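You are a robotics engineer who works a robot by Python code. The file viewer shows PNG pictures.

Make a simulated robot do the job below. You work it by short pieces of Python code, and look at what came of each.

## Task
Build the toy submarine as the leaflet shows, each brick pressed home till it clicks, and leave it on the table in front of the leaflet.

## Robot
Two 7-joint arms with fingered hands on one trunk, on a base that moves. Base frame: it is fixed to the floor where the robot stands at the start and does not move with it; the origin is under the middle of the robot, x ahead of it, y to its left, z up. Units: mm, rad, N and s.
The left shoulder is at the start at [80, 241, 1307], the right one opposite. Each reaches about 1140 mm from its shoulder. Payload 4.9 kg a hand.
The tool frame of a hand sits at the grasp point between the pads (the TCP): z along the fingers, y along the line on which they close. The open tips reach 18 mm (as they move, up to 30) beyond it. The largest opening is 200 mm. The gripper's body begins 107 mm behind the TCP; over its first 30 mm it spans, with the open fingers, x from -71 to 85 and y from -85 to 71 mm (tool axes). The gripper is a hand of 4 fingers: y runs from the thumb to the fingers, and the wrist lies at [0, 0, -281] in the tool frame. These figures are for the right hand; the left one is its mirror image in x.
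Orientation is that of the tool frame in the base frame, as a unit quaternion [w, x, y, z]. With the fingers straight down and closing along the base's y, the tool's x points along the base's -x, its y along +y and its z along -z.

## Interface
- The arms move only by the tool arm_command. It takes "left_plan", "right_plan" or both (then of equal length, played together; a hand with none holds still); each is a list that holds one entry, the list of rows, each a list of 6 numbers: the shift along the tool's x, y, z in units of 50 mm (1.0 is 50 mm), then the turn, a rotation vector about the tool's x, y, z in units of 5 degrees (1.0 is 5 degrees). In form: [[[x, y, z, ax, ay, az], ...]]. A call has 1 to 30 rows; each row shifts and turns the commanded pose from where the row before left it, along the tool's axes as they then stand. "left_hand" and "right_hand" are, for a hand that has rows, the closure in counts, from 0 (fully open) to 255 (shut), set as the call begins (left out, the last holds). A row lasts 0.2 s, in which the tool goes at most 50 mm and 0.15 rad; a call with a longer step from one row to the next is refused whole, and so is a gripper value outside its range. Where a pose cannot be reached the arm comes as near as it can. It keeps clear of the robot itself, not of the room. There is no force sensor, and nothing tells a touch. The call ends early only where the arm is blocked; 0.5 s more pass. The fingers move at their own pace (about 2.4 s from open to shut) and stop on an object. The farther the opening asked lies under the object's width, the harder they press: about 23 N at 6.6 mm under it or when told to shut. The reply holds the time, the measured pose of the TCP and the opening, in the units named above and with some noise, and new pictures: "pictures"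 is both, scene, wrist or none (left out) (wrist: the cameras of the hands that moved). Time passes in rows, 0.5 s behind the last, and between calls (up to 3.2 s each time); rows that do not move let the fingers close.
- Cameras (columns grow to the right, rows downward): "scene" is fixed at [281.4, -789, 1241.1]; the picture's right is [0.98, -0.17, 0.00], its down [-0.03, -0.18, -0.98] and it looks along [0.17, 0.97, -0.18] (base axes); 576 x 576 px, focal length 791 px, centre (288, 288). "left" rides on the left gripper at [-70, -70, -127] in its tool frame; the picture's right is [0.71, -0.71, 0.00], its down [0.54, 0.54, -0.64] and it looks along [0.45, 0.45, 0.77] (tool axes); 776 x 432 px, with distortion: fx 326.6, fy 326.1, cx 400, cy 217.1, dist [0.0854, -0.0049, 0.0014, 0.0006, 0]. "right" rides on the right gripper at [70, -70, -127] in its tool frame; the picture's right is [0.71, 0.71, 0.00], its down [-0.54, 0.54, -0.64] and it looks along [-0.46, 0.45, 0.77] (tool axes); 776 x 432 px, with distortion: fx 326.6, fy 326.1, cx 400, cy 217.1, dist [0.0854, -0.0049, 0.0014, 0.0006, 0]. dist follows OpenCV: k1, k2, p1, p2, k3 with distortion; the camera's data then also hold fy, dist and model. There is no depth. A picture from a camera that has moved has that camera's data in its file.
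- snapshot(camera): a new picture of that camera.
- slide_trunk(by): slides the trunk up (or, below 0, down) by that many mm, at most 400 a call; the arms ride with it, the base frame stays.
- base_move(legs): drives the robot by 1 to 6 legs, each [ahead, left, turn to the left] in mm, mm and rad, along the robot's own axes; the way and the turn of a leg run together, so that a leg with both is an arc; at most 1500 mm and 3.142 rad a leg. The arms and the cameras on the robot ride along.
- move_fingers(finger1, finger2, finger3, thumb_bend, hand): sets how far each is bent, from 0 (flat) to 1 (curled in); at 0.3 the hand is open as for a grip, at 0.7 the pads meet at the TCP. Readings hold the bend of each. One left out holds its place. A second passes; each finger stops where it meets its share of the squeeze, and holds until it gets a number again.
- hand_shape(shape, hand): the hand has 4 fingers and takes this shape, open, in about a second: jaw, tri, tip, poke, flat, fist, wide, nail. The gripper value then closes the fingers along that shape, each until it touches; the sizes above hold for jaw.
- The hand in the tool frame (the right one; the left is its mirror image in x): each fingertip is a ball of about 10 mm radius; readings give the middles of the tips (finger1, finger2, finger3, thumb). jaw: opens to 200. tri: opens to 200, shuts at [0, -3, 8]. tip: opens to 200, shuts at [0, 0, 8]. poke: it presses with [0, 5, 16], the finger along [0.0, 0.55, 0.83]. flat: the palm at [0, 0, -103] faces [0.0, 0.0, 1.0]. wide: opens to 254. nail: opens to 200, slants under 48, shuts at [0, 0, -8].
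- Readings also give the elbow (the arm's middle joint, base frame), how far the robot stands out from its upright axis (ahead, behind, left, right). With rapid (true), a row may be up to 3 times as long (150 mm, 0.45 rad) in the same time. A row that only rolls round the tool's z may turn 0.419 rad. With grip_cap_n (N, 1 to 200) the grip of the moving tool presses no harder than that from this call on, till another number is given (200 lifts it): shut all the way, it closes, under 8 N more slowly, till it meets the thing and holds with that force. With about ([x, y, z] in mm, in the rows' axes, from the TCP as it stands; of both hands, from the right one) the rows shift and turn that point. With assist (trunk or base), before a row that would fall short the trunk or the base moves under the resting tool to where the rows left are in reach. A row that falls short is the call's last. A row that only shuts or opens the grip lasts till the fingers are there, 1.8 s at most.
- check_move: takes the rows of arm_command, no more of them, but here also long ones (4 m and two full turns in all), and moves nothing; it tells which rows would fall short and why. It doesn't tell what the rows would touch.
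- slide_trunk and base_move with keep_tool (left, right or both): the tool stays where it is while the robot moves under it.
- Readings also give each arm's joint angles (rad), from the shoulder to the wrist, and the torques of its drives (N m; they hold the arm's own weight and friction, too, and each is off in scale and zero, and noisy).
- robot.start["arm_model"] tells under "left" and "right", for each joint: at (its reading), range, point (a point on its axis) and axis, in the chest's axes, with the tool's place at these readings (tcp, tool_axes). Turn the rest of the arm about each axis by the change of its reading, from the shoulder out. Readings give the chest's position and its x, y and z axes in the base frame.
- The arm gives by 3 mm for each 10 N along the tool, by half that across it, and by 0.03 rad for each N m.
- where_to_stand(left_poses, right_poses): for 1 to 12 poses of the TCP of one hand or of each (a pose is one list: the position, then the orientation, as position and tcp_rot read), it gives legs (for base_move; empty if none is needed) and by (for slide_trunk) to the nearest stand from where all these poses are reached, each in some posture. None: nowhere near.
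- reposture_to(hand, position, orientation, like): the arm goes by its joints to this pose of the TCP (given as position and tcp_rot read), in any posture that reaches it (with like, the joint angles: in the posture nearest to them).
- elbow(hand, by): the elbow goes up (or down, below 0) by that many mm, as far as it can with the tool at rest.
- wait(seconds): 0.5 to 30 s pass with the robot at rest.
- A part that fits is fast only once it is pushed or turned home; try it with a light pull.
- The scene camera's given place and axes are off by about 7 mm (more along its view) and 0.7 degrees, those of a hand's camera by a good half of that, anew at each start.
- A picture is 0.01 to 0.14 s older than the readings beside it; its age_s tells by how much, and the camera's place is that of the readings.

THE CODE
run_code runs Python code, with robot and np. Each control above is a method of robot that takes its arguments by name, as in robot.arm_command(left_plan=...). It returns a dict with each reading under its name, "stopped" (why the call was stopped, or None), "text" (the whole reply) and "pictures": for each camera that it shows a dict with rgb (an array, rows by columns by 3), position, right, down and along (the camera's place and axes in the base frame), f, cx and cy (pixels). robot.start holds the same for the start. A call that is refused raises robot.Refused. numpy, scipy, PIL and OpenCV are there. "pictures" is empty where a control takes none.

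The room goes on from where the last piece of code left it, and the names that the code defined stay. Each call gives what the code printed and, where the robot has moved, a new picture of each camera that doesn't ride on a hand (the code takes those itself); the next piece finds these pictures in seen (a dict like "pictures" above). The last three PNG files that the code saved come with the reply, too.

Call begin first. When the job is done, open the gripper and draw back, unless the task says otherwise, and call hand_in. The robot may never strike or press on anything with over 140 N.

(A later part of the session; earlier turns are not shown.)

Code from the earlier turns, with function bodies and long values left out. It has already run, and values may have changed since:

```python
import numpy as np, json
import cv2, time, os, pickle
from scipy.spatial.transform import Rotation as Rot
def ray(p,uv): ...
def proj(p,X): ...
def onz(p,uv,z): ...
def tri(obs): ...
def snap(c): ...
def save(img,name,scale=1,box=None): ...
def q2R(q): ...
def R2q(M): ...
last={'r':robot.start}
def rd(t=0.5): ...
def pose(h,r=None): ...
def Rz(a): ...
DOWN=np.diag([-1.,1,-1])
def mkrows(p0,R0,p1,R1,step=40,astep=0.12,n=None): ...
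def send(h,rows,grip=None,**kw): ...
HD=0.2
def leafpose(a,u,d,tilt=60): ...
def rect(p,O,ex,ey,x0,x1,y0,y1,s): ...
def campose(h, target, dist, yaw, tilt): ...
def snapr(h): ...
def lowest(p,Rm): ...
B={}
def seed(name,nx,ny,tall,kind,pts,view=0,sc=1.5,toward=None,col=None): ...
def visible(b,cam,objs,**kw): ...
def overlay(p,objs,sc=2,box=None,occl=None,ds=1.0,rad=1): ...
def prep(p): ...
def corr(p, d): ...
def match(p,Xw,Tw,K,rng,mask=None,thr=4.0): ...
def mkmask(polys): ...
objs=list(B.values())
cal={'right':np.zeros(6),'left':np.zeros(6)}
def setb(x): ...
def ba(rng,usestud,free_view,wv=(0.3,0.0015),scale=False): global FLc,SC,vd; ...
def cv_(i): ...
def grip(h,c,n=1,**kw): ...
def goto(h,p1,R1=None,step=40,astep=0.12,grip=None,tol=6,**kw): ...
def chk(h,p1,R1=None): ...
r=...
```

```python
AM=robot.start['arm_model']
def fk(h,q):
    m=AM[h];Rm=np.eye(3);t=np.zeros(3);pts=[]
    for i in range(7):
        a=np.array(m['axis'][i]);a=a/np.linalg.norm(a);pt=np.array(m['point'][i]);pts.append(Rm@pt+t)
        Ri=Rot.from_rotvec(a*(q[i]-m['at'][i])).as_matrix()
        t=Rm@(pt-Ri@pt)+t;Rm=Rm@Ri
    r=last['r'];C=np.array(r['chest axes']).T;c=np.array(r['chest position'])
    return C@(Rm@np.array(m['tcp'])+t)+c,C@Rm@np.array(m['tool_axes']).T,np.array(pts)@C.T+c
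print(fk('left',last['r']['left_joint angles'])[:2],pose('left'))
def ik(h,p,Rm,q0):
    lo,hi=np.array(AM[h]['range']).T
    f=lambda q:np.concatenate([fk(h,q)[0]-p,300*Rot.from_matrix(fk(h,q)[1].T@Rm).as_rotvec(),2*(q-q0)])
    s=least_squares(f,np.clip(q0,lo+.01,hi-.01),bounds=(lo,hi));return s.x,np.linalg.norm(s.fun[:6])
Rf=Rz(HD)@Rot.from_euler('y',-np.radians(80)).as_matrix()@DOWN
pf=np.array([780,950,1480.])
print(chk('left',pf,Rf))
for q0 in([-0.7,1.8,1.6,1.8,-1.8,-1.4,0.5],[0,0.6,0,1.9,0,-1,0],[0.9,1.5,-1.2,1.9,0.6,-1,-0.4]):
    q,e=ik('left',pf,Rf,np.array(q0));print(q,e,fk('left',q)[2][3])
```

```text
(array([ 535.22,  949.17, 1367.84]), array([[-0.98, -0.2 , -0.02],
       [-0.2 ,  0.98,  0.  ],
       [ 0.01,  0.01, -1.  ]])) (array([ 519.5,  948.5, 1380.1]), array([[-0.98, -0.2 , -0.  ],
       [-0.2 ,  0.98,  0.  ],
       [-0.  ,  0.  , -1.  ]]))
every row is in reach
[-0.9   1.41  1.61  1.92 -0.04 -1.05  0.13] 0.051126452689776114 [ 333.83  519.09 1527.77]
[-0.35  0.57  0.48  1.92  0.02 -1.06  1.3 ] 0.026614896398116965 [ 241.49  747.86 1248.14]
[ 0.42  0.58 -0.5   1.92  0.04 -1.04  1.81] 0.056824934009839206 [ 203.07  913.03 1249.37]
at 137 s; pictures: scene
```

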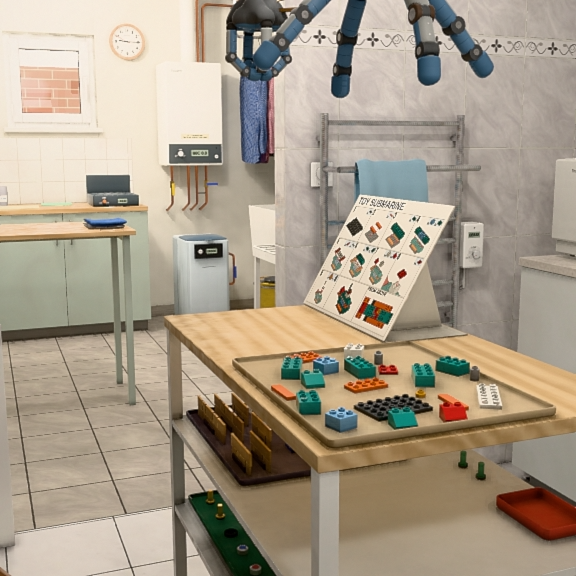

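```python
goto('left',pf,Rf);print(last['r']['left_joint angles'],last['r']['left_elbow'])
def repo(h,p,Rm,like):
    r=robot.reposture_to(hand=h,position=[float(x) for x in p],orientation=[float(x) for x in R2q(Rm)],like=[float(x) for x in like]);last['r']=r
    print(r['stopped'],r[h+'_position'],r[h+'_joint angles'],r[h+'_elbow'])
repo('left',pf,Rf,[-0.35,0.57,0.48,1.92,0.02,-1.06,1.3])
repo('left',pf,Rf,[0.42,0.58,-0.5,1.92,0.04,-1.04,1.81])
for s in(1,-1):
    Rf2=Rf@Rz(s*2.0);q,e=ik('left',pf,Rf2,np.array([0.9,1.3,-1.4,1.9,0,-1,0.8]));print(s,q,e,fk('left',q)[2][3])
```

```text
[-0.843, 1.585, 1.782, 1.859, -0.045, -1.005, -0.126] [357.7, 539.5, 1602.3]
None [780.0, 950.7, 1480.0] [-0.855, 1.524, 1.751, 1.861, -0.028, -1.009, -0.066] [351.8, 535.5, 1584.5]
None [780.1, 950.2, 1480.1] [-0.86, 1.487, 1.719, 1.861, -0.026, -1.011, -0.019] [350.3, 536.6, 1567.3]
1 [ 0.95  1.22 -1.49  1.92  0.04 -0.99  0.8 ] 0.0014448865213787707 [ 177.42 1136.03 1465.87]
-1 [ 0.73  2.02 -2.2   1.92 -0.01 -0.97 -0.39] 0.02268104654716003 [ 241.67 1077.77 1788.05]
at 143 s; pictures: scene
```

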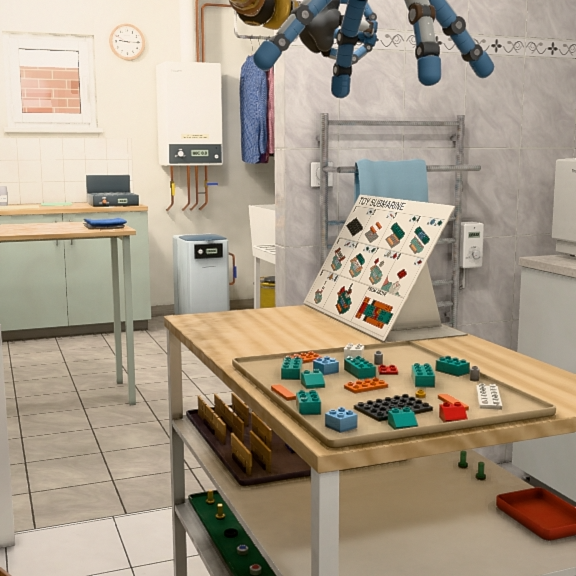

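```python
r=robot.elbow(hand='left',by=-400);last['r']=r;print(r['left_joint angles'],r['left_elbow'],r['stopped'],r['left_position'])
try: repo('left',pf,Rf@Rz(2.0),[0.95,1.22,-1.49,1.92,0.04,-0.99,0.8])
except robot.Refused as e: print('refused',e)
```

```text
[-0.272, 0.55, 0.377, 1.861, 0.021, -1.005, 1.36] [238.1, 771.9, 1251.2] None [779.0, 949.2, 1479.4]
None [780.5, 949.5, 1480.1] [0.916, 1.243, -1.518, 1.861, 0.03, -0.967, 0.836] [191.4, 1138.1, 1469.0]
at 152 s; pictures: scene
```

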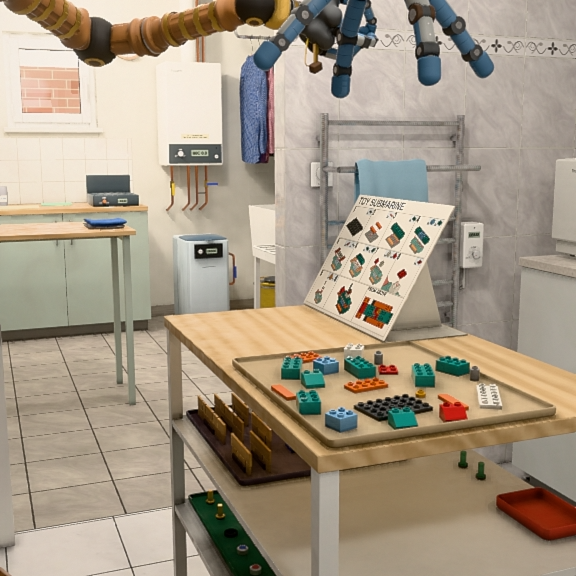

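```python
U=np.array([np.cos(HD),np.sin(HD),0]);V=np.array([-np.sin(HD),np.cos(HD),0]);Z=np.array([0,0,1.])
SITE=np.array([497,810,864.])
def toolR(az,pitch,roll):
    # tool z leans by pitch from straight down toward azimuth az; roll about tool z
    return Rz(az)@Rot.from_euler('y',-np.radians(pitch)).as_matrix()@DOWN@Rz(np.radians(roll))
for roll in(-135,-45,45,135):
    Rm=toolR(HD-np.pi/2,60,roll);c=Rm@[-70,-70,-127]
    p=SITE+V*150+Z*70+Z*300
    q,e=ik('left',p,Rm,np.array([1.2,1.5,-1.4,1.9,0.5,-1,0.]))
    print(roll,'cam off uvz',c@U,c@V,c[2],q,e,fk('left',q)[2][3])
```

```text
-135 cam off uvz 98.99494936611664 109.98522628062366 63.500000000000036 [ 1.24  1.56 -2.1   1.58 -0.35  1.03 -1.13] 0.05131370951137153 [  61.8  1207.59 1584.84]
-45 cam off uvz 7.977537082572103e-15 60.487751597565335 149.23214099741125 [ 1.36  0.92 -1.41  1.58  1.95 -1.54  0.96] 0.02153733312320545 [  10.65 1128.04 1344.51]
45 cam off uvz -98.99494936611664 109.98522628062369 63.50000000000002 [ 1.33  0.81 -1.27  1.58  1.84 -1.65 -0.57] 0.029140631236837432 [  20.12 1099.42 1311.23]
135 cam off uvz -1.1293734117800102e-14 159.48270096368205 -22.232140997411207 [ 1.3   0.75 -1.19  1.58  1.78 -1.72 -2.13] 0.05133114304971137 [  27.61 1082.41 1294.79]
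at 152 s; pictures: none, as the robot has not moved
```

```python
Ro=toolR(HD-np.pi/2,60,45)
print(chk('left',SITE+V*220+Z*460,Ro))
goto('left',SITE+V*220+Z*460,Ro)
pr=np.array([370,-330,1230.]);Rr=Rz(-np.pi/2+0.15)@DOWN
print(chk('right',[480,-100,1280],Rz(-0.6)@DOWN))
goto('right',[480,-100,1280],Rz(-0.6)@DOWN)
print(chk('right',pr,Rr))
goto('right',pr,Rr)
ims=[]
for sh,c in(('tip',190),('nail',200),('nail',232)):
    robot.hand_shape(shape=sh,hand='right');r=grip('right',c,2);print(r['right_fingertips'])
    S=snap('scene');u=proj(S,pose('right')[0])[0].astype(int)
    ims.append(cv2.resize(S['rgb'][u[1]-110:u[1]+60,u[0]-130:u[0]+130],None,fx=4,fy=4,interpolation=cv2.INTER_CUBIC))
for i in range(3): save(ims[i],'abc'[i]+'.png')
```

```text
every row is in reach
every row is in reach
every row is in reach
[[145.3, 0.5, -11.8], [-0.1, 34.9, 8.8], [-146.5, -0.3, -14.0], [0.0, -34.2, 8.2]]
[[144.3, 0.2, -12.6], [-0.3, 30.9, -8.3], [-141.1, 0.3, -8.8], [-0.1, -32.0, -7.3]]
[[144.5, 0.7, -12.8], [-0.5, 17.0, -9.5], [-144.9, -0.1, -13.2], [-0.1, -18.5, -8.5]]
at 175 s; pictures: scene, a.png, b.png, c.png
```

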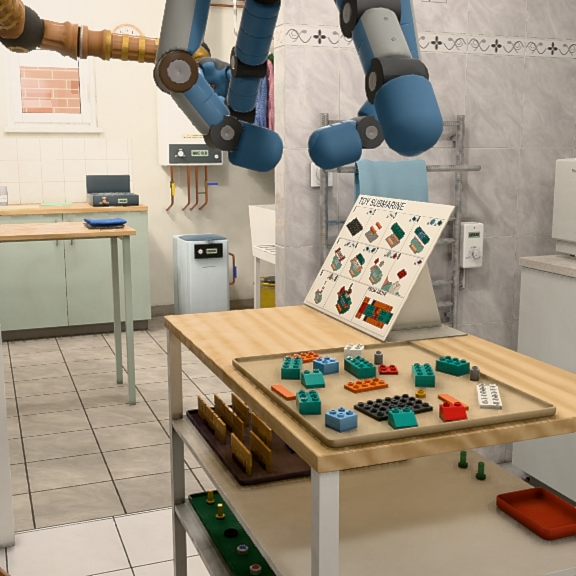

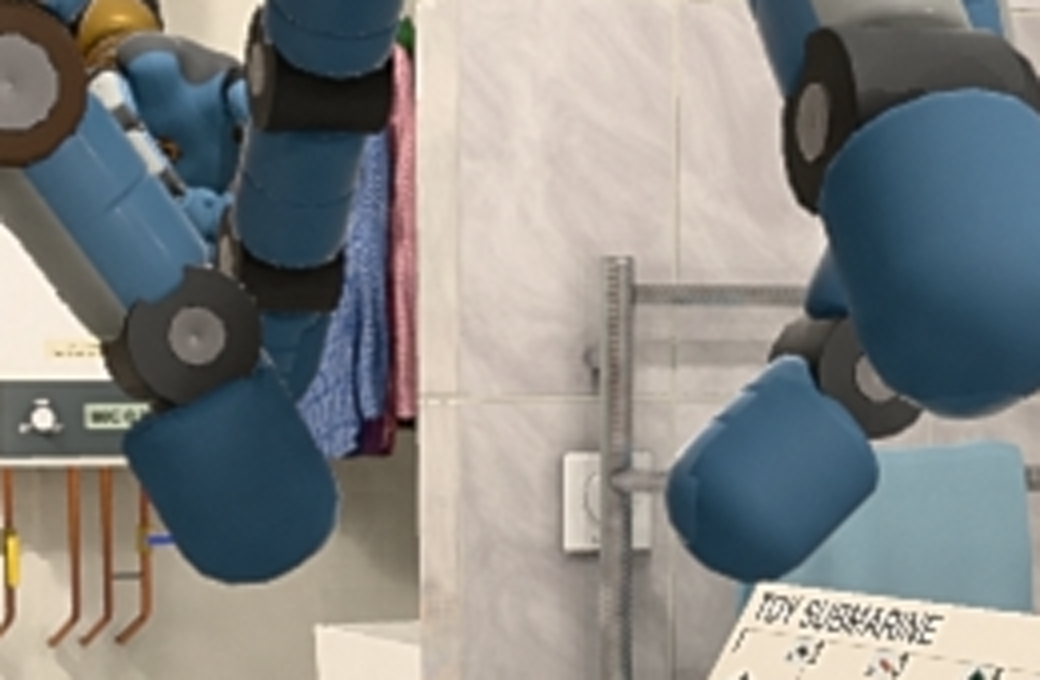

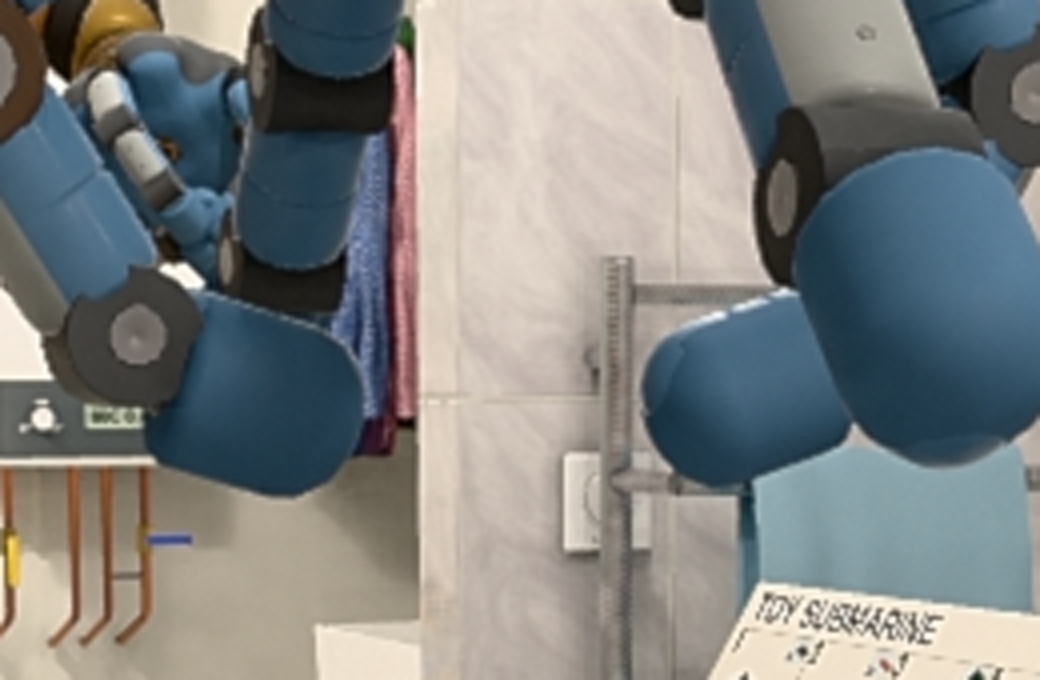

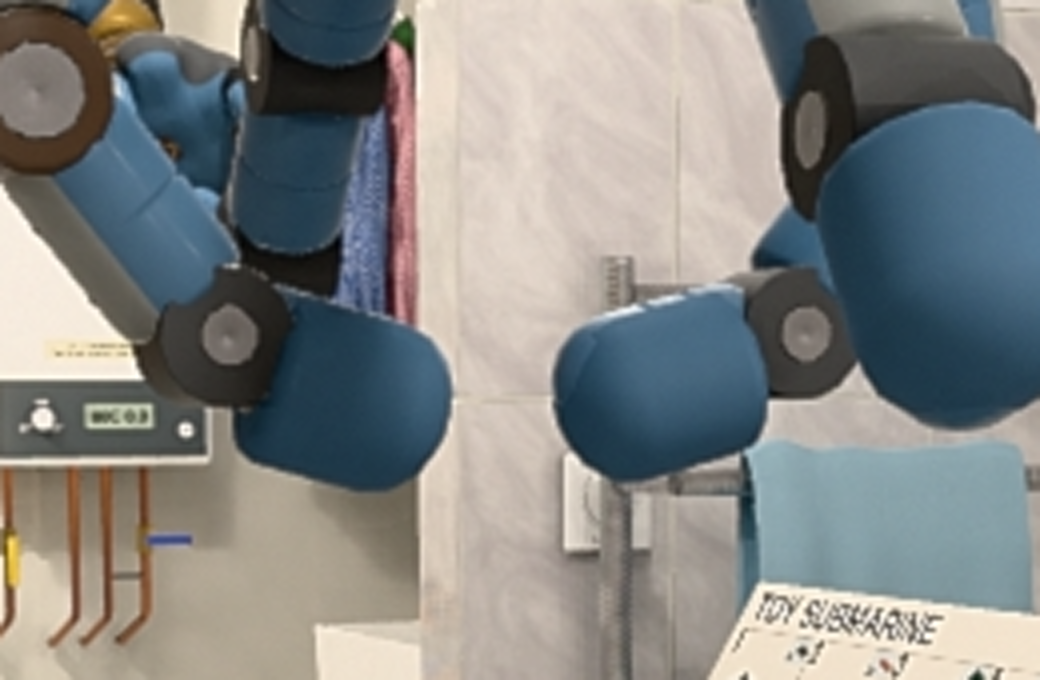

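```python
robot.hand_shape(shape='tip',hand='right');grip('right',150)
goto('right',[480,-100,1300],Rz(-0.6)@DOWN);goto('right',[600,250,1330],Rz(HD)@DOWN)
r=robot.slide_trunk(by=-300);last['r']=r;print(r['left_position'],r['right_position'],r['trunk travel left (down, up)'])
FLOOR=objs[0].t[2]
def cam(h):
    p=snapr(h);q=corr(p,cal[h]);q['hand']=h
    # tool pose implied by the camera data
    s=1 if h=='right' else -1
    q['raw']=p;return q
def sdist(b,P):
    X=(P-b.t)@b.R;top=b.h+(0 if b.kind=='tile' else G['sh'])
    dz=np.maximum(np.maximum(-X[:,2],X[:,2]-top),0)
    if b.kind=='round': dxy=np.maximum(np.hypot(X[:,0],X[:,1])-8,0)
    else: dxy=np.hypot(np.maximum(np.abs(X[:,0])-b.nx*8,0),np.maximum(np.abs(X[:,1])-b.ny*8,0))
    return np.hypot(dxy,dz)
def handpts(w):
    pin=[];side=[]
    for s in(1,-1):
        y=w/2+10
        pin+=[[0,s*y,8,12],[0,s*(y+9),-2,13],[0,s*(y+17),-14,11],[0,s*(y+30),-35,12]]
        side+=[[s*145,0,-12,13],[s*133,0,-3,12],[s*125,0,-25,13]]
    return np.array(pin),np.array(side)
def clear(p,Rm,w,others):
    out=[]
    for H in handpts(w):
        P=p+H[:,:3]@Rm.T;d=[((sdist(o,P)-H[:,3]).min(),o.name) for o in others];m=min(d) if d else (99,'');out.append((round(float(m[0]),1),m[1]))
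    return out
b=B['base']
for sh in(-5,0,5,10,15):
    p=b.t+b.R@[sh,0,18.5];print(sh,clear(p,Rz(b.yaw)@DOWN,76,[o for o in objs if o is not b]))
```

```text
[452.4, 1028.2, 1024.6] [600.4, 250.5, 1033.7] [-322.0, 518.0]
-5 [(-5.9, 'slA'), (6.0, 'blA')]
0 [(-1.1, 'slA'), (2.2, 'blA')]
5 [(3.7, 'slA'), (-0.7, 'blA')]
10 [(8.6, 'slA'), (-1.9, 'blA')]
15 [(7.7, 'slR'), (-2.7, 'blA')]
at 188 s; pictures: scene
```

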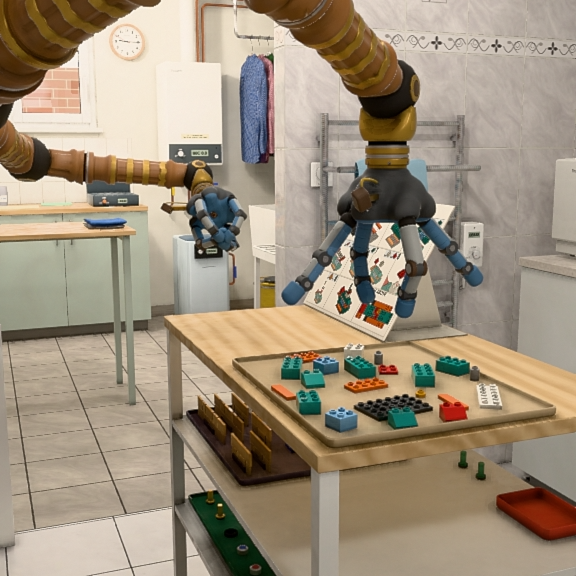

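```python
src3=r'''
def fitgroup(pics,group,occl,dof='xyz_yaw',rngs=(5,3,2,1.5),studs=True,pivot=None,prior=None,thr=4,ds=1.5,verbose=False,wstud=0.5):
    # moves the bricks of group as one rigid body so that their edges fit the pictures
    piv=np.array(pivot if pivot is not None else np.mean([b.t+b.R[:,2]*b.h/2 for b in group],0))
    free={'xy_yaw':[0,1,5],'xyz_yaw':[0,1,2,5],'all':[0,1,2,3,4,5],'xyz':[0,1,2],'xy':[0,1],'z':[2],'z_tilt':[2,3,4]}[dof]
    tot=np.zeros(6);pw=np.array([1e-3]*3+[1e-1]*3) if prior is None else 1/np.array(prior,float)**2
    for rng in rngs:
        D=[]
        for p in pics:
            Xs=[];Ts=[];Ks=[]
            for b in group:
                X,T,K=visible(b,p['position'],occl,ds=ds,studs=studs);Xs.append(X@b.R.T+b.t);Ts.append(T@b.R.T);Ks.append(K)
            Xs,Ts,Ks=np.vstack(Xs),np.vstack(Ts),np.concatenate(Ks)
            k=Ks!=2 if rng>2.1 else np.ones(len(Ks),bool)
            if rng>3.1: k=Ks<2
            if 'caps' in p: k&=~caphide(p['position'],Xs,p['caps'])
            Xs,Ts,Ks=Xs[k],Ts[k],Ks[k]
            if len(Xs)==0: continue
            m,n,ok,g=match(p,Xs,Ts,Ks,rng,p.get('mask'),thr)
            D.append((p,Xs[ok],m[ok],n[ok],np.where(Ks[ok]>=2,wstud,1)*np.minimum(g[ok]/12,1)))
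        def res(x):
            M=Rot.from_rotvec(x[3:]).as_matrix()
            return np.concatenate([((proj(p,(X-piv)@M.T+piv+x[:3])-m)*n).sum(1) for p,X,m,n,w in D])
        w0=np.concatenate([d[4] for d in D]);x=np.zeros(6);sg=max(0.35,rng/5)
        for it in range(6):
            r=res(x);J=np.zeros((len(r),len(free)))
            for j,k in enumerate(free):
                e=1e-3 if k<3 else 1e-5;y=x.copy();y[k]+=e;J[:,j]=(res(y)-r)/e
            w=w0/(1+(r/sg)**2)/sg**2/6
            H=J.T@(J*w[:,None])+np.diag(pw[free]);x[free]-=np.linalg.solve(H,J.T@(w*r)+(pw*(tot+x))[free])
        M=Rot.from_rotvec(x[3:]).as_matrix()
        for b in group: b.t=M@(b.t-piv)+piv+x[:3];b.R=M@b.R
        piv=piv+x[:3];tot+=x
    r=res(x);sd=np.zeros(6);sd[free]=np.sqrt(np.diag(np.linalg.inv(H)))
    return dict(d=tot[:3],rot=np.degrees(tot[3:]),n=len(r),med=float(np.median(np.abs(r))),sd=np.concatenate([sd[:3],np.degrees(sd[3:])]))
def caphide(c,X,caps):
    hid=np.zeros(len(X),bool);d=c-X;L=np.linalg.norm(d,axis=1);u=d/L[:,None]
    for s in caps:
        w=s[:3]-X;t=np.clip((w*u).sum(1),0,L);hid|=(np.linalg.norm(w-t[:,None]*u,axis=1)<s[3])&(t>2)
    return hid
def fs(f): return 'd %s rot %s n %d med %.2f sd %s'%(f['d'],f['rot'],f['n'],f['med'],f['sd'])
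'''
open('bm.py','a').write(src3);exec(src3)
import copy
def camtool(p):
    # tool pose that belongs to a raw wrist picture
    return p['tp'],p['tR']
MOUNT={}
for h in('right','left'):
    s=1 if h=='right' else -1
    rt=np.array([1,s,0])/np.sqrt(2);al=np.array([-s*np.sin(np.radians(40))/np.sqrt(2),np.sin(np.radians(40))/np.sqrt(2),np.cos(np.radians(40))]);dn=np.cross(al,rt)
    MOUNT[h]=(np.array([70.*s,-70,-127]),np.stack([rt,dn,al],1))
rd()
for h in('right','left'):
    p=snapr(h);tp,tR=pose(h);print(tR.T@(p['position']-tp),(tR.T@np.stack([p['right'],p['down'],p['along']],1)-MOUNT[h][1]).round(3).ravel())
cmd={}
def sync(h): cmd[h]=pose(h)
def mv(h,p1,R1=None,step=40,astep=0.12,grip=None,n=None,hold=0,tol=6,**kw):
    p0,R0=cmd[h];p1=np.array(p1,float)
    if R1 is None:R1=R0
    r=send(h,mkrows(p0,R0,p1,R1,step,astep,n)+[[0.]*6]*hold,grip,**kw);cmd[h]=(p1,R1)
    e=np.linalg.norm(pose(h)[0]-p1)
    if e>tol or r['stopped']:
        print(r['text'][:300],'...',r['text'][-400:]);sync(h);raise RuntimeError('short by %.1f'%e)
    return r
def err(h):
    p,Rm=pose(h);return np.concatenate([p-cmd[h][0],np.degrees(Rot.from_matrix(Rm@cmd[h][1].T).as_rotvec())])
sync('right');sync('left')
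b=B['base'];Rg=Rz(b.yaw)@DOWN;pg=b.t+b.R@[4,0,18.5]
mv('right',pg+[0,0,50],Rg,grip=158);print(err('right'),last['r']['right_width'])
near=[o for o in objs if np.linalg.norm(o.t-b.t)<130]
for k in range(9):
    if k: mv('right',cmd['right'][0]+[0.4 if k<5 else -0.4,0,0])
    c=cam('right');g=copy.deepcopy(near);f=fitgroup([c],g,g,'all',pivot=cmd['right'][0],rngs=(4,2,1.5))
    print(k,err('right'),'true-read',-f['d'],-f['rot'],round(f['med'],2))
save(overlay(c,g),'a.png')
```

```text
[  68.39  -70.47 -127.93] [-0.  0. -0.  0.  0. -0.  0. -0. -0.]
[ -70.23  -68.92 -126.38] [-0.  0.  0. -0.  0. -0. -0.  0.  0.]
[ 0.6  -3.67 -1.27  0.11  0.02 -0.47] 77.2
0 [ 0.6  -3.67 -1.27  0.11  0.02 -0.47] true-read [0.4  0.23 0.61] [ 0.13  0.01 -0.02] 0.31
1 [ 0.2  -3.47 -1.37  0.11  0.02 -0.47] true-read [0.38 0.3  0.53] [ 0.08  0.02 -0.01] 0.29
2 [ 0.9  -2.17 -1.07  0.21  0.15 -0.47] true-read [-0.29  0.29  0.06] [ 0.12 -0.03 -0.04] 0.29
3 [-0.1  -1.47 -1.07  0.11  0.02 -0.47] true-read [-0.27  0.35 -0.68] [ 0.09 -0.03 -0.06] 0.3
4 [-0.5  -1.77 -1.37  0.11  0.02 -0.47] true-read [-0.31  0.29 -0.81] [ 0.1  -0.03 -0.06] 0.3
5 [-0.1  -1.77 -1.37  0.11  0.02 -0.47] true-read [-0.22  0.23 -0.83] [ 0.12 -0.04 -0.07] 0.31
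6 [ 0.3  -1.77 -1.37  0.11  0.02 -0.47] true-read [-0.21  0.24 -0.86] [ 0.12 -0.02 -0.05] 0.31
7 [ 0.7  -1.77 -1.37  0.11  0.02 -0.47] true-read [-0.31  0.21 -0.84] [ 0.14 -0.04 -0.06] 0.31
8 [ 1.9  -0.37 -1.07  0.11  0.02 -0.47] true-read [-0.48 -0.35 -0.48] [ 0.1  -0.04 -0.07] 0.32
at 194 s; pictures: scene, a.png
```

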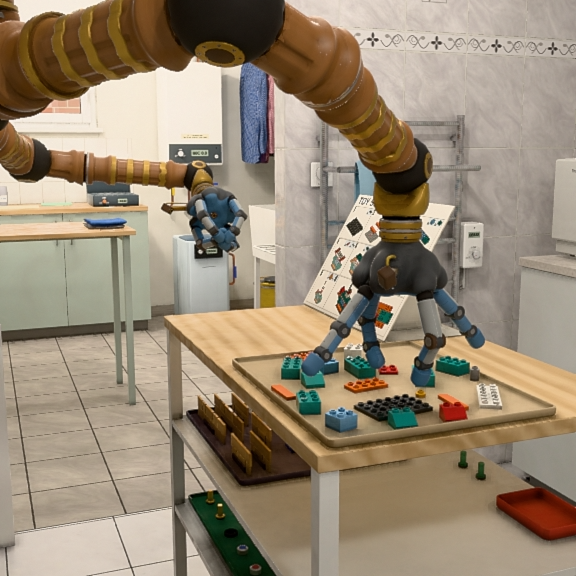

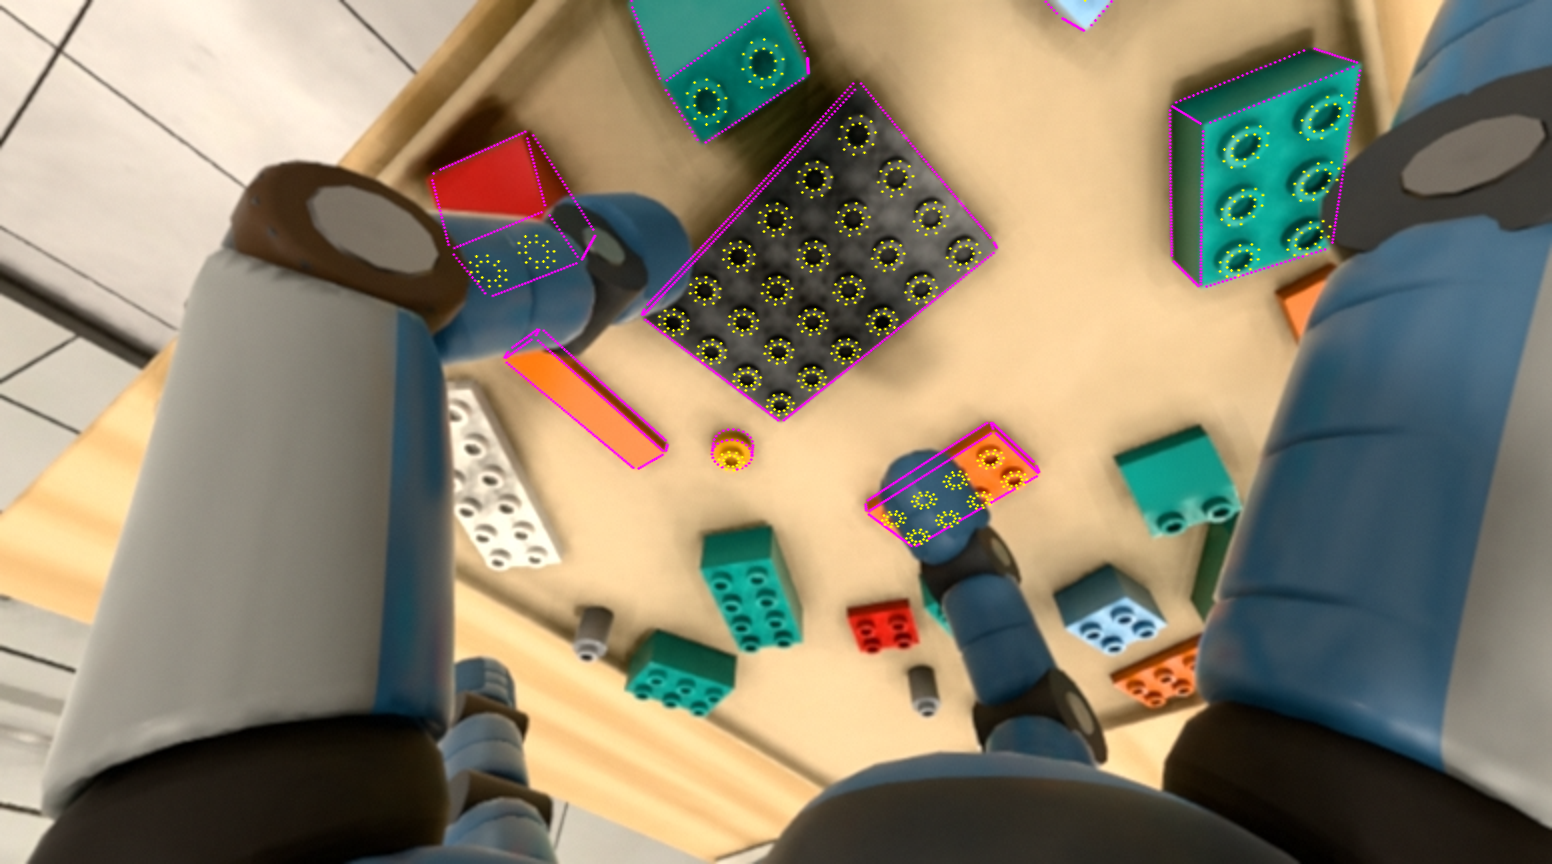

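```python
def toolof(h,q):
    # tool pose from a (calibrated) camera pose
    M=np.stack([q['right'],q['down'],q['along']],1);d=cal[h]
    M0=M@Rot.from_rotvec(d[3:]).as_matrix().T;c0=q['position']-M0@d[:3]
    tR=M0@MOUNT[h][1].T;return c0-tR@MOUNT[h][0],tR
def fingercaps(h,q,r=None):
    r=r or last['r'];tp,tR=toolof(h,q);C=[]
    for tip in np.array(r[h+'_fingertips']):
        o=np.array([tip[0],tip[1],0.]);rad=np.linalg.norm(o);o=o/(rad+1e-9)
        if rad<70:
            kn=o*(rad*0.6+50)+[0,0,-62];j=tip+o*17+[0,0,-22]
            path=[tip,j,kn,o*50+[0,0,-115]]
        else: path=[tip,o*50+[0,0,-115]]
        for a,b in zip(path[:-1],path[1:]):
            n=int(np.linalg.norm(b-a)/6)+1
            for u in np.arange(n)/n: C.append(list(tp+tR@(a+u*(b-a)))+[13.5])
    return np.array(C)
def relocate(q,ref,occl=None,rngs=(4,2,1.5),prior=(1,1,1,0.003,0.003,0.003)):
    # correct the camera's pose so that the known bricks ref fit
    g=copy.deepcopy(ref);oc=g+[o for o in (occl or []) if o not in ref]
    tp,tR=toolof(q['hand'],q)
    f=fitgroup([q],g,oc,'all',pivot=tp,rngs=rngs,prior=prior,ds=2.0)
    M=g[0].R@ref[0].R.T;t=g[0].t-M@ref[0].t
    q2=dict(q);q2['position']=M.T@(q['position']-t)
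    for k in('right','down','along'): q2[k]=M.T@q[k]
    if 'caps' in q: q2['caps']=q['caps'].copy();q2['caps'][:,:3]=(q['caps'][:,:3]-t)@M
    return q2,f
def cam(h):
    p=snapr(h);q=corr(p,cal[h]);q['hand']=h;q['caps']=fingercaps(h,q);return q
def vis(h,ref):
    q,f=relocate(cam(h),ref);tp,tR=toolof(h,q)
    return np.concatenate([tp-cmd[h][0],np.degrees(Rot.from_matrix(tR@cmd[h][1].T).as_rotvec())])
p00=cmd['right'][0].copy()
for d in [(0,0,0),(0,0,0),(1,0,0),(1,0,0),(1,0,0),(-1,0,0),(-1,0,0),(-1,0,0),(0,1,0),(0,1,0),(0,1,0),(0,-1,0),(0,-1,0),(0,-1,0),(0,0,1),(0,0,1),(0,0,-1),(0,0,-1),(0,0,8),(0,0,-8),(0,0,8),(0,0,-8),(0,0,0),(0,0,0)]:
    mv('right',cmd['right'][0]+d);v=vis('right',near)
    print(d,'true pos',cmd['right'][0]-p00+v[:3],'true-cmd',v,'read-true',(err('right')-v)[:3])
```

```text
(0, 0, 0) true pos [ 0.88 -1.21 -0.64] true-cmd [ 0.88 -1.21 -0.64  0.14  0.   -0.5 ] read-true [ 1.02  0.84 -0.43]
(0, 0, 0) true pos [ 0.88 -1.19 -0.68] true-cmd [ 0.88 -1.19 -0.68  0.17  0.01 -0.49] read-true [ 1.02  0.82 -0.39]
(1, 0, 0) true pos [ 1.96 -1.2  -0.99] true-cmd [ 0.96 -1.2  -0.99  0.17  0.01 -0.49] read-true [ 0.43  0.03 -0.18]
(1, 0, 0) true pos [ 2.89 -1.35 -1.14] true-cmd [ 0.89 -1.35 -1.14  0.16 -0.01 -0.49] read-true [-0.7   0.18 -0.23]
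(1, 0, 0) true pos [ 4.14 -1.33 -1.42] true-cmd [ 1.14 -1.33 -1.42  0.13  0.02 -0.48] read-true [-0.04 -0.33 -1.45]
(-1, 0, 0) true pos [ 3.06 -1.05 -0.57] true-cmd [ 1.06 -1.05 -0.57  0.12  0.01 -0.49] read-true [-0.37 -0.42  0.3 ]
(-1, 0, 0) true pos [ 2.03 -1.89 -0.84] true-cmd [ 1.03 -1.89 -0.84  0.12 -0.02 -0.51] read-true [-0.34 -0.78  0.17]
(-1, 0, 0) true pos [ 1.14 -1.76 -1.04] true-cmd [ 1.14 -1.76 -1.04  0.13  0.   -0.51] read-true [-0.45 -0.31  0.36]
(0, 1, 0) true pos [ 1.4  -0.62 -1.27] true-cmd [ 1.4  -1.62 -1.27  0.1   0.02 -0.49] read-true [-0.2  -0.85  0.1 ]
(0, 1, 0) true pos [ 0.66  0.45 -1.53] true-cmd [ 0.66 -1.55 -1.53  0.16 -0.   -0.51] read-true [-0.66 -0.52  1.26]
(0, 1, 0) true pos [ 0.86  1.67 -0.71] true-cmd [ 0.86 -1.33 -0.71  0.13  0.01 -0.49] read-true [-0.97 -0.64 -0.86]
(0, -1, 0) true pos [ 0.78  0.5  -0.9 ] true-cmd [ 0.78 -1.5  -0.9   0.17 -0.01 -0.48] read-true [-0.78  0.03  1.13]
(0, -1, 0) true pos [ 0.71 -0.35 -1.16] true-cmd [ 0.71 -1.35 -1.16  0.12  0.01 -0.48] read-true [-0.51 -1.12  0.39]
(0, -1, 0) true pos [ 0.54 -1.45 -1.39] true-cmd [ 0.54 -1.45 -1.39  0.14 -0.03 -0.5 ] read-true [-0.44 -0.52 -0.08]
(0, 0, 1) true pos [ 0.67 -1.25 -0.26] true-cmd [ 0.67 -1.25 -1.26  0.15  0.   -0.5 ] read-true [ 0.53 -1.52 -1.01]
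(0, 0, 1) true pos [ 0.83 -1.16  0.52] true-cmd [ 0.83 -1.16 -1.48  0.16 -0.02 -0.49] read-true [-0.64 -1.6  -0.29]
(0, 0, -1) true pos [ 0.79 -1.19  0.5 ] true-cmd [ 0.79 -1.19 -0.5   0.15  0.   -0.49] read-true [-0.6  -1.68 -0.37]
(0, 0, -1) true pos [ 0.98 -0.97 -0.79] true-cmd [ 0.98 -0.97 -0.79  0.09 -0.01 -0.49] read-true [-1.28 -0.5   0.32]
(0, 0, 8) true pos [ 0.36 -0.9   7.05] true-cmd [ 0.36 -0.9  -0.95  0.14 -0.01 -0.47] read-true [-0.37 -0.37 -0.12]
(0, 0, -8) true pos [ 0.49 -0.67 -0.98] true-cmd [ 0.49 -0.67 -0.98  0.14  0.06 -0.5 ] read-true [-0.39 -0.39 -1.49]
(0, 0, 8) true pos [ 0.42 -0.77  7.52] true-cmd [ 0.42 -0.77 -0.48  0.15 -0.06 -0.48] read-true [-0.23 -0.4  -0.9 ]
(0, 0, -8) true pos [ 0.59 -1.14 -0.83] true-cmd [ 0.59 -1.14 -0.83  0.15 -0.01 -0.51] read-true [-0.29 -0.43 -0.24]
(0, 0, 0) true pos [ 0.44 -1.15 -0.66] true-cmd [ 0.44 -1.15 -0.66  0.16 -0.02 -0.5 ] read-true [-0.35 -0.42 -0.21]
(0, 0, 0) true pos [ 0.48 -1.17 -0.69] true-cmd [ 0.48 -1.17 -0.69  0.14 -0.02 -0.5 ] read-true [-0.29 -0.49 -0.18]
at 208 s; pictures: scene
```

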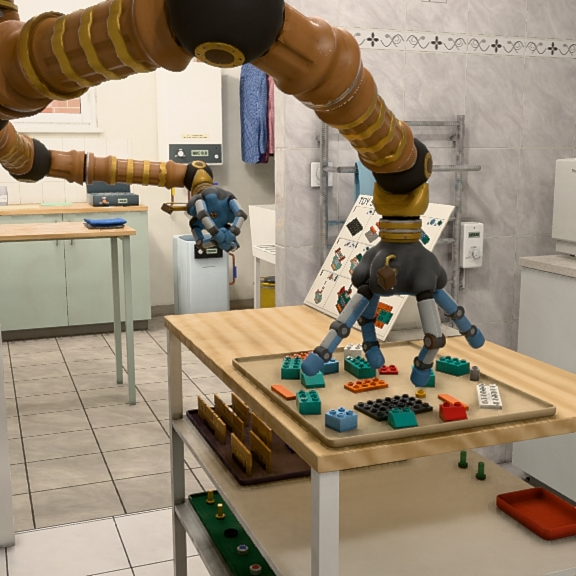

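```python
def resync(h,v):
    cmd[h]=(cmd[h][0]+v[:3],Rot.from_rotvec(np.radians(v[3:])).as_matrix()@cmd[h][1])
resync('right',np.array([0.75,-1.2,-0.9,0.14,0,-0.49]))
# lean 2 degrees about the closing line so that the side finger near the blue brick is higher
Rg=Rz(b.yaw)@Rot.from_euler('y',np.radians(2)).as_matrix()@DOWN
print('side tips z',(Rg@[145,0,-12])[2],(Rg@[-145,0,-12])[2],Rg@[145,0,0])
mv('right',pg+[0,0,30],Rg)
v=vis('right',near);print(v,last['r']['right_fingertips'])
for dz in(12,6,4,3,2,1,0,-1,-2):
    mv('right',pg+[0,0,dz]);v=vis('right',near);print(dz,'z over floor',round(cmd['right'][0][2]+v[2]-FLOOR,2),v,last['r']['right_fingertips'][1::2])
    if v[2]>0.9: break
c=cam('right');save(overlay(c,near),'a.png')
```

```text
side tips z 17.053116946091787 6.932262902366508 [-136.92  -47.44    5.06]
[-0.37 -0.56  0.31  0.02 -0.31 -0.  ] [[144.3, 0.1, -10.7], [-0.7, 48.0, 8.0], [-145.2, -1.0, -12.3], [0.5, -48.3, 8.2]]
12 z over floor 30.37 [-0.17 -1.01 -0.13  0.1   0.17  0.05] [[-0.7, 48.0, 8.0], [0.5, -48.3, 8.2]]
6 z over floor 23.98 [ 0.05 -0.3  -0.52  0.06  0.22  0.03] [[-0.7, 48.0, 8.0], [0.5, -48.3, 8.2]]
4 z over floor 21.93 [-0.05 -0.31 -0.57  0.09  0.18  0.06] [[-0.7, 48.0, 8.0], [0.5, -48.3, 8.2]]
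3 z over floor 21.73 [ 0.19 -0.28  0.23  0.08  0.16  0.06] [[-0.7, 48.0, 8.0], [0.5, -48.3, 8.2]]
2 z over floor 20.14 [ 0.31 -0.28 -0.36  0.11  0.18  0.05] [[-0.7, 48.0, 8.0], [0.5, -48.3, 8.2]]
1 z over floor 19.09 [ 0.7  -0.13 -0.41  0.11  0.14  0.06] [[-0.7, 48.0, 8.0], [0.5, -48.3, 8.2]]
0 z over floor 17.93 [-0.19  0.12 -0.57  0.07  0.13  0.06] [[-0.7, 48.0, 8.0], [0.5, -48.3, 8.2]]
-1 z over floor 17.44 [-0.13  0.07 -0.06  0.08  0.13  0.06] [[-0.7, 48.0, 8.0], [0.5, -48.3, 8.2]]
-2 z over floor 17.47 [-0.17  0.35  0.97  0.09  0.13  0.03] [[-0.7, 48.0, 8.0], [0.5, -48.3, 8.2]]
at 214 s; pictures: scene, a.png
```

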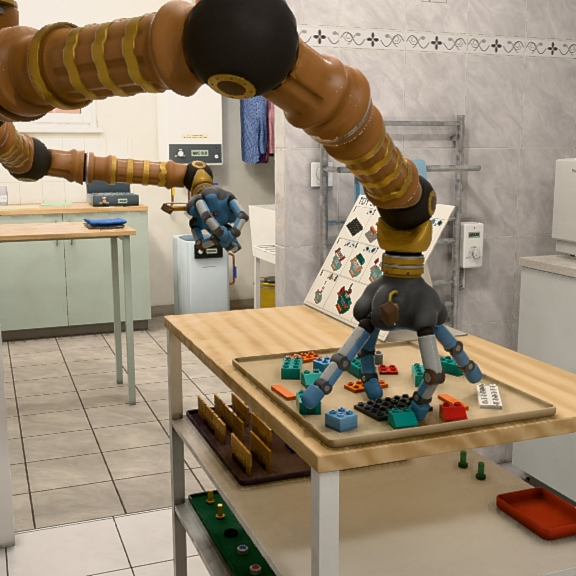

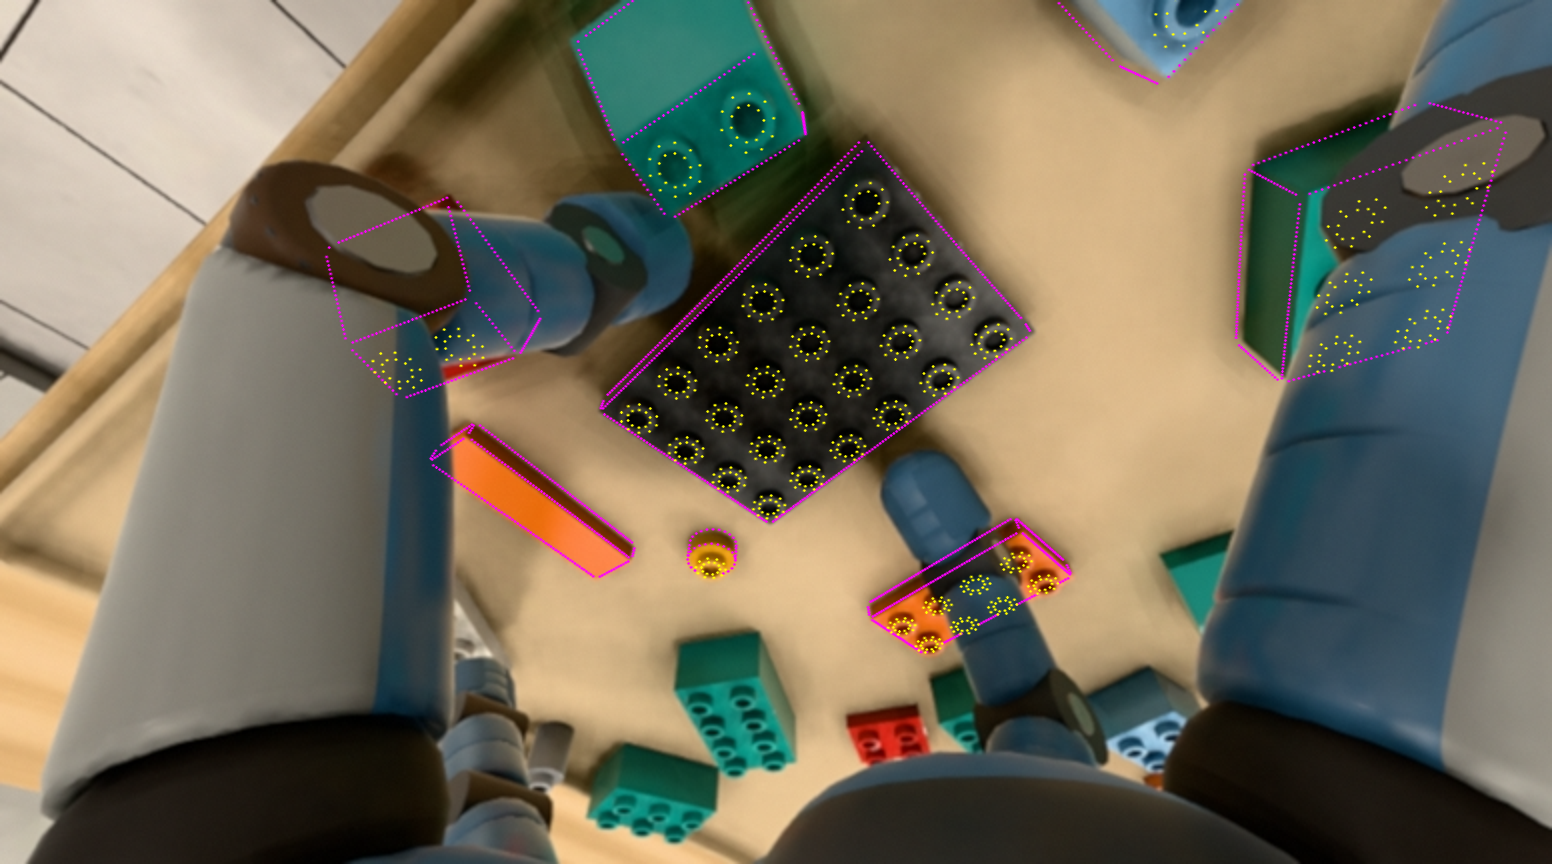

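```python
mv('right',pg+[0,0,-0.8])
r=grip('right',255,1,grip_cap_n=8);print(r['right_width'],r['right_fingertips'],r['right_bend'])
r=rd(0.5);print(r['right_width'],r['right_fingertips'])
ref=[o for o in near if o is not b]
def look_piece(h,b,ref,rngs=(5,3,2,1.5),dof='all',**kw):
    q=cam(h)
    if ref: q,f=relocate(q,ref,ref+[b])
    f=fitgroup([q],[b],ref+[b],dof,rngs=rngs,**kw)
    tp,tR=toolof(h,q)
    return q,f,(tR.T@(b.t-tp),tR.T@b.R)
def eul(M): return np.degrees(Rot.from_matrix(M).as_euler('xyz'))
q,f,inh=look_piece('right',b,ref);print(fs(f),b.t,eul(b.R),'inhand',inh[0])
def carry(b,inh,h='right'):
    p,Rm=cmd[h];b.t=p+Rm@inh[0];b.R=Rm@inh[1]
mv('right',pg+[0,0,12],step=5);carry(b,inh)
q,f,inh=look_piece('right',b,ref);print(fs(f),b.t,eul(b.R),'inhand',inh[0],last['r']['right_width'],last['r']['right_fingertips'])
save(overlay(q,near),'a.png')
```

```text
64.0 [[141.7, 0.3, -9.2], [-0.5, 42.3, 7.6], [-145.2, -1.0, -12.3], [1.0, -40.0, 8.1]] [0.0, 0.57, 0.0, 0.58]
45.8 [[141.0, -0.2, -9.4], [0.3, 35.1, 7.2], [-145.2, -1.0, -12.3], [-0.3, -29.9, 8.0]]
d [-0.01 -0.34  0.42] rot [-0.49  0.22  0.2 ] n 579 med 0.30 sd [0.06 0.14 0.22 0.23 0.17 0.1 ] [620.6  259.19 866.89] [-0.39  0.37 19.31] inhand [ 2.22  0.42 20.53]
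d [ 0.34  3.54 -5.81] rot [ 7.31 -4.33 -1.1 ] n 169 med 0.77 sd [0.12 0.36 0.59 0.91 0.59 0.29] [622.08 264.24 870.74] [ 5.18 -6.26 18.09] inhand [-0.08  4.02 25.6 ] 31.4 [[137.0, 0.7, -5.8], [-0.1, 24.9, 7.4], [-140.2, 0.1, -8.0], [0.1, -22.6, 7.0]]
at 218 s; pictures: scene, a.png
```

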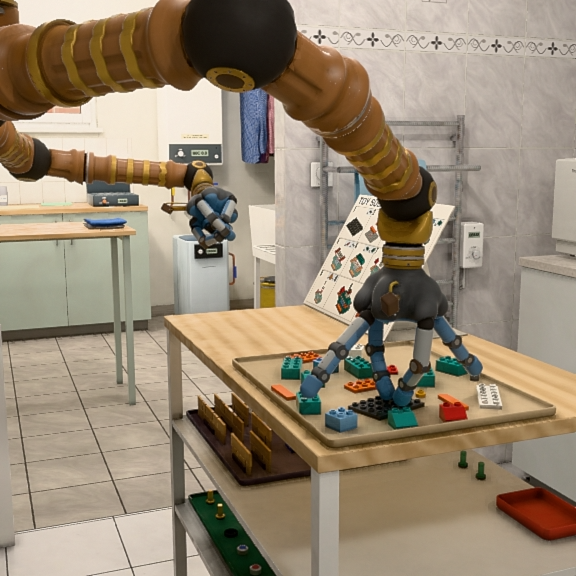

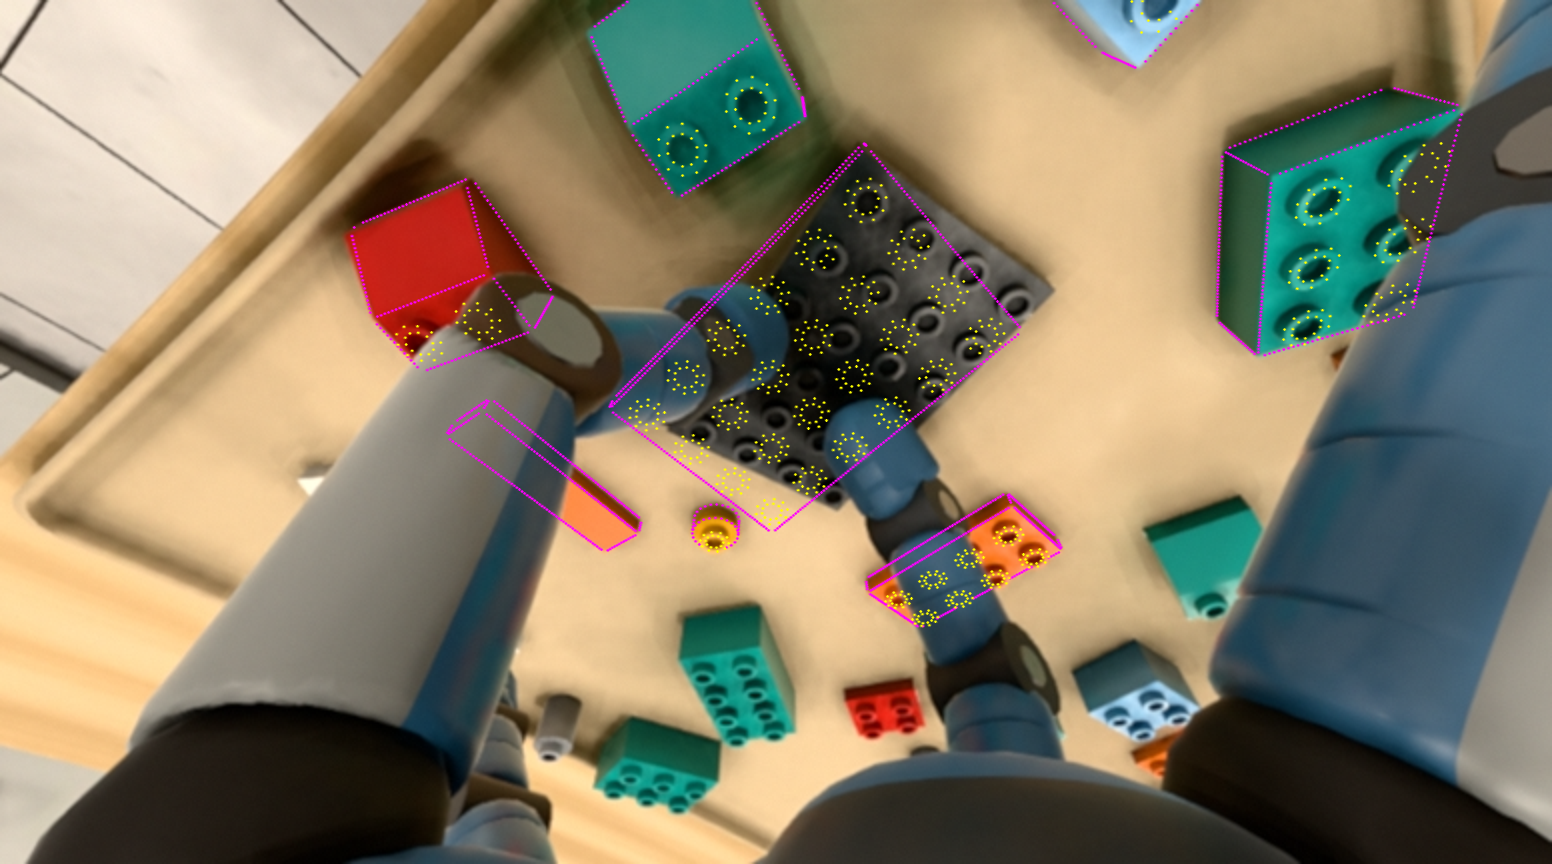

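```python
r=rd(0.5);print(r['right_width'],r['right_fingertips'])
q,f=relocate(cam('right'),ref)
save(q,'a.png',2)
S=snap('scene');save(S,'b.png',6,(340,360,480,440))
```

```text
0.0 [[144.5, -0.2, -13.5], [-0.2, 9.0, 9.3], [-146.0, 0.8, -12.5], [0.1, -6.8, 9.6]]
at 219 s; pictures: scene, a.png, b.png
```

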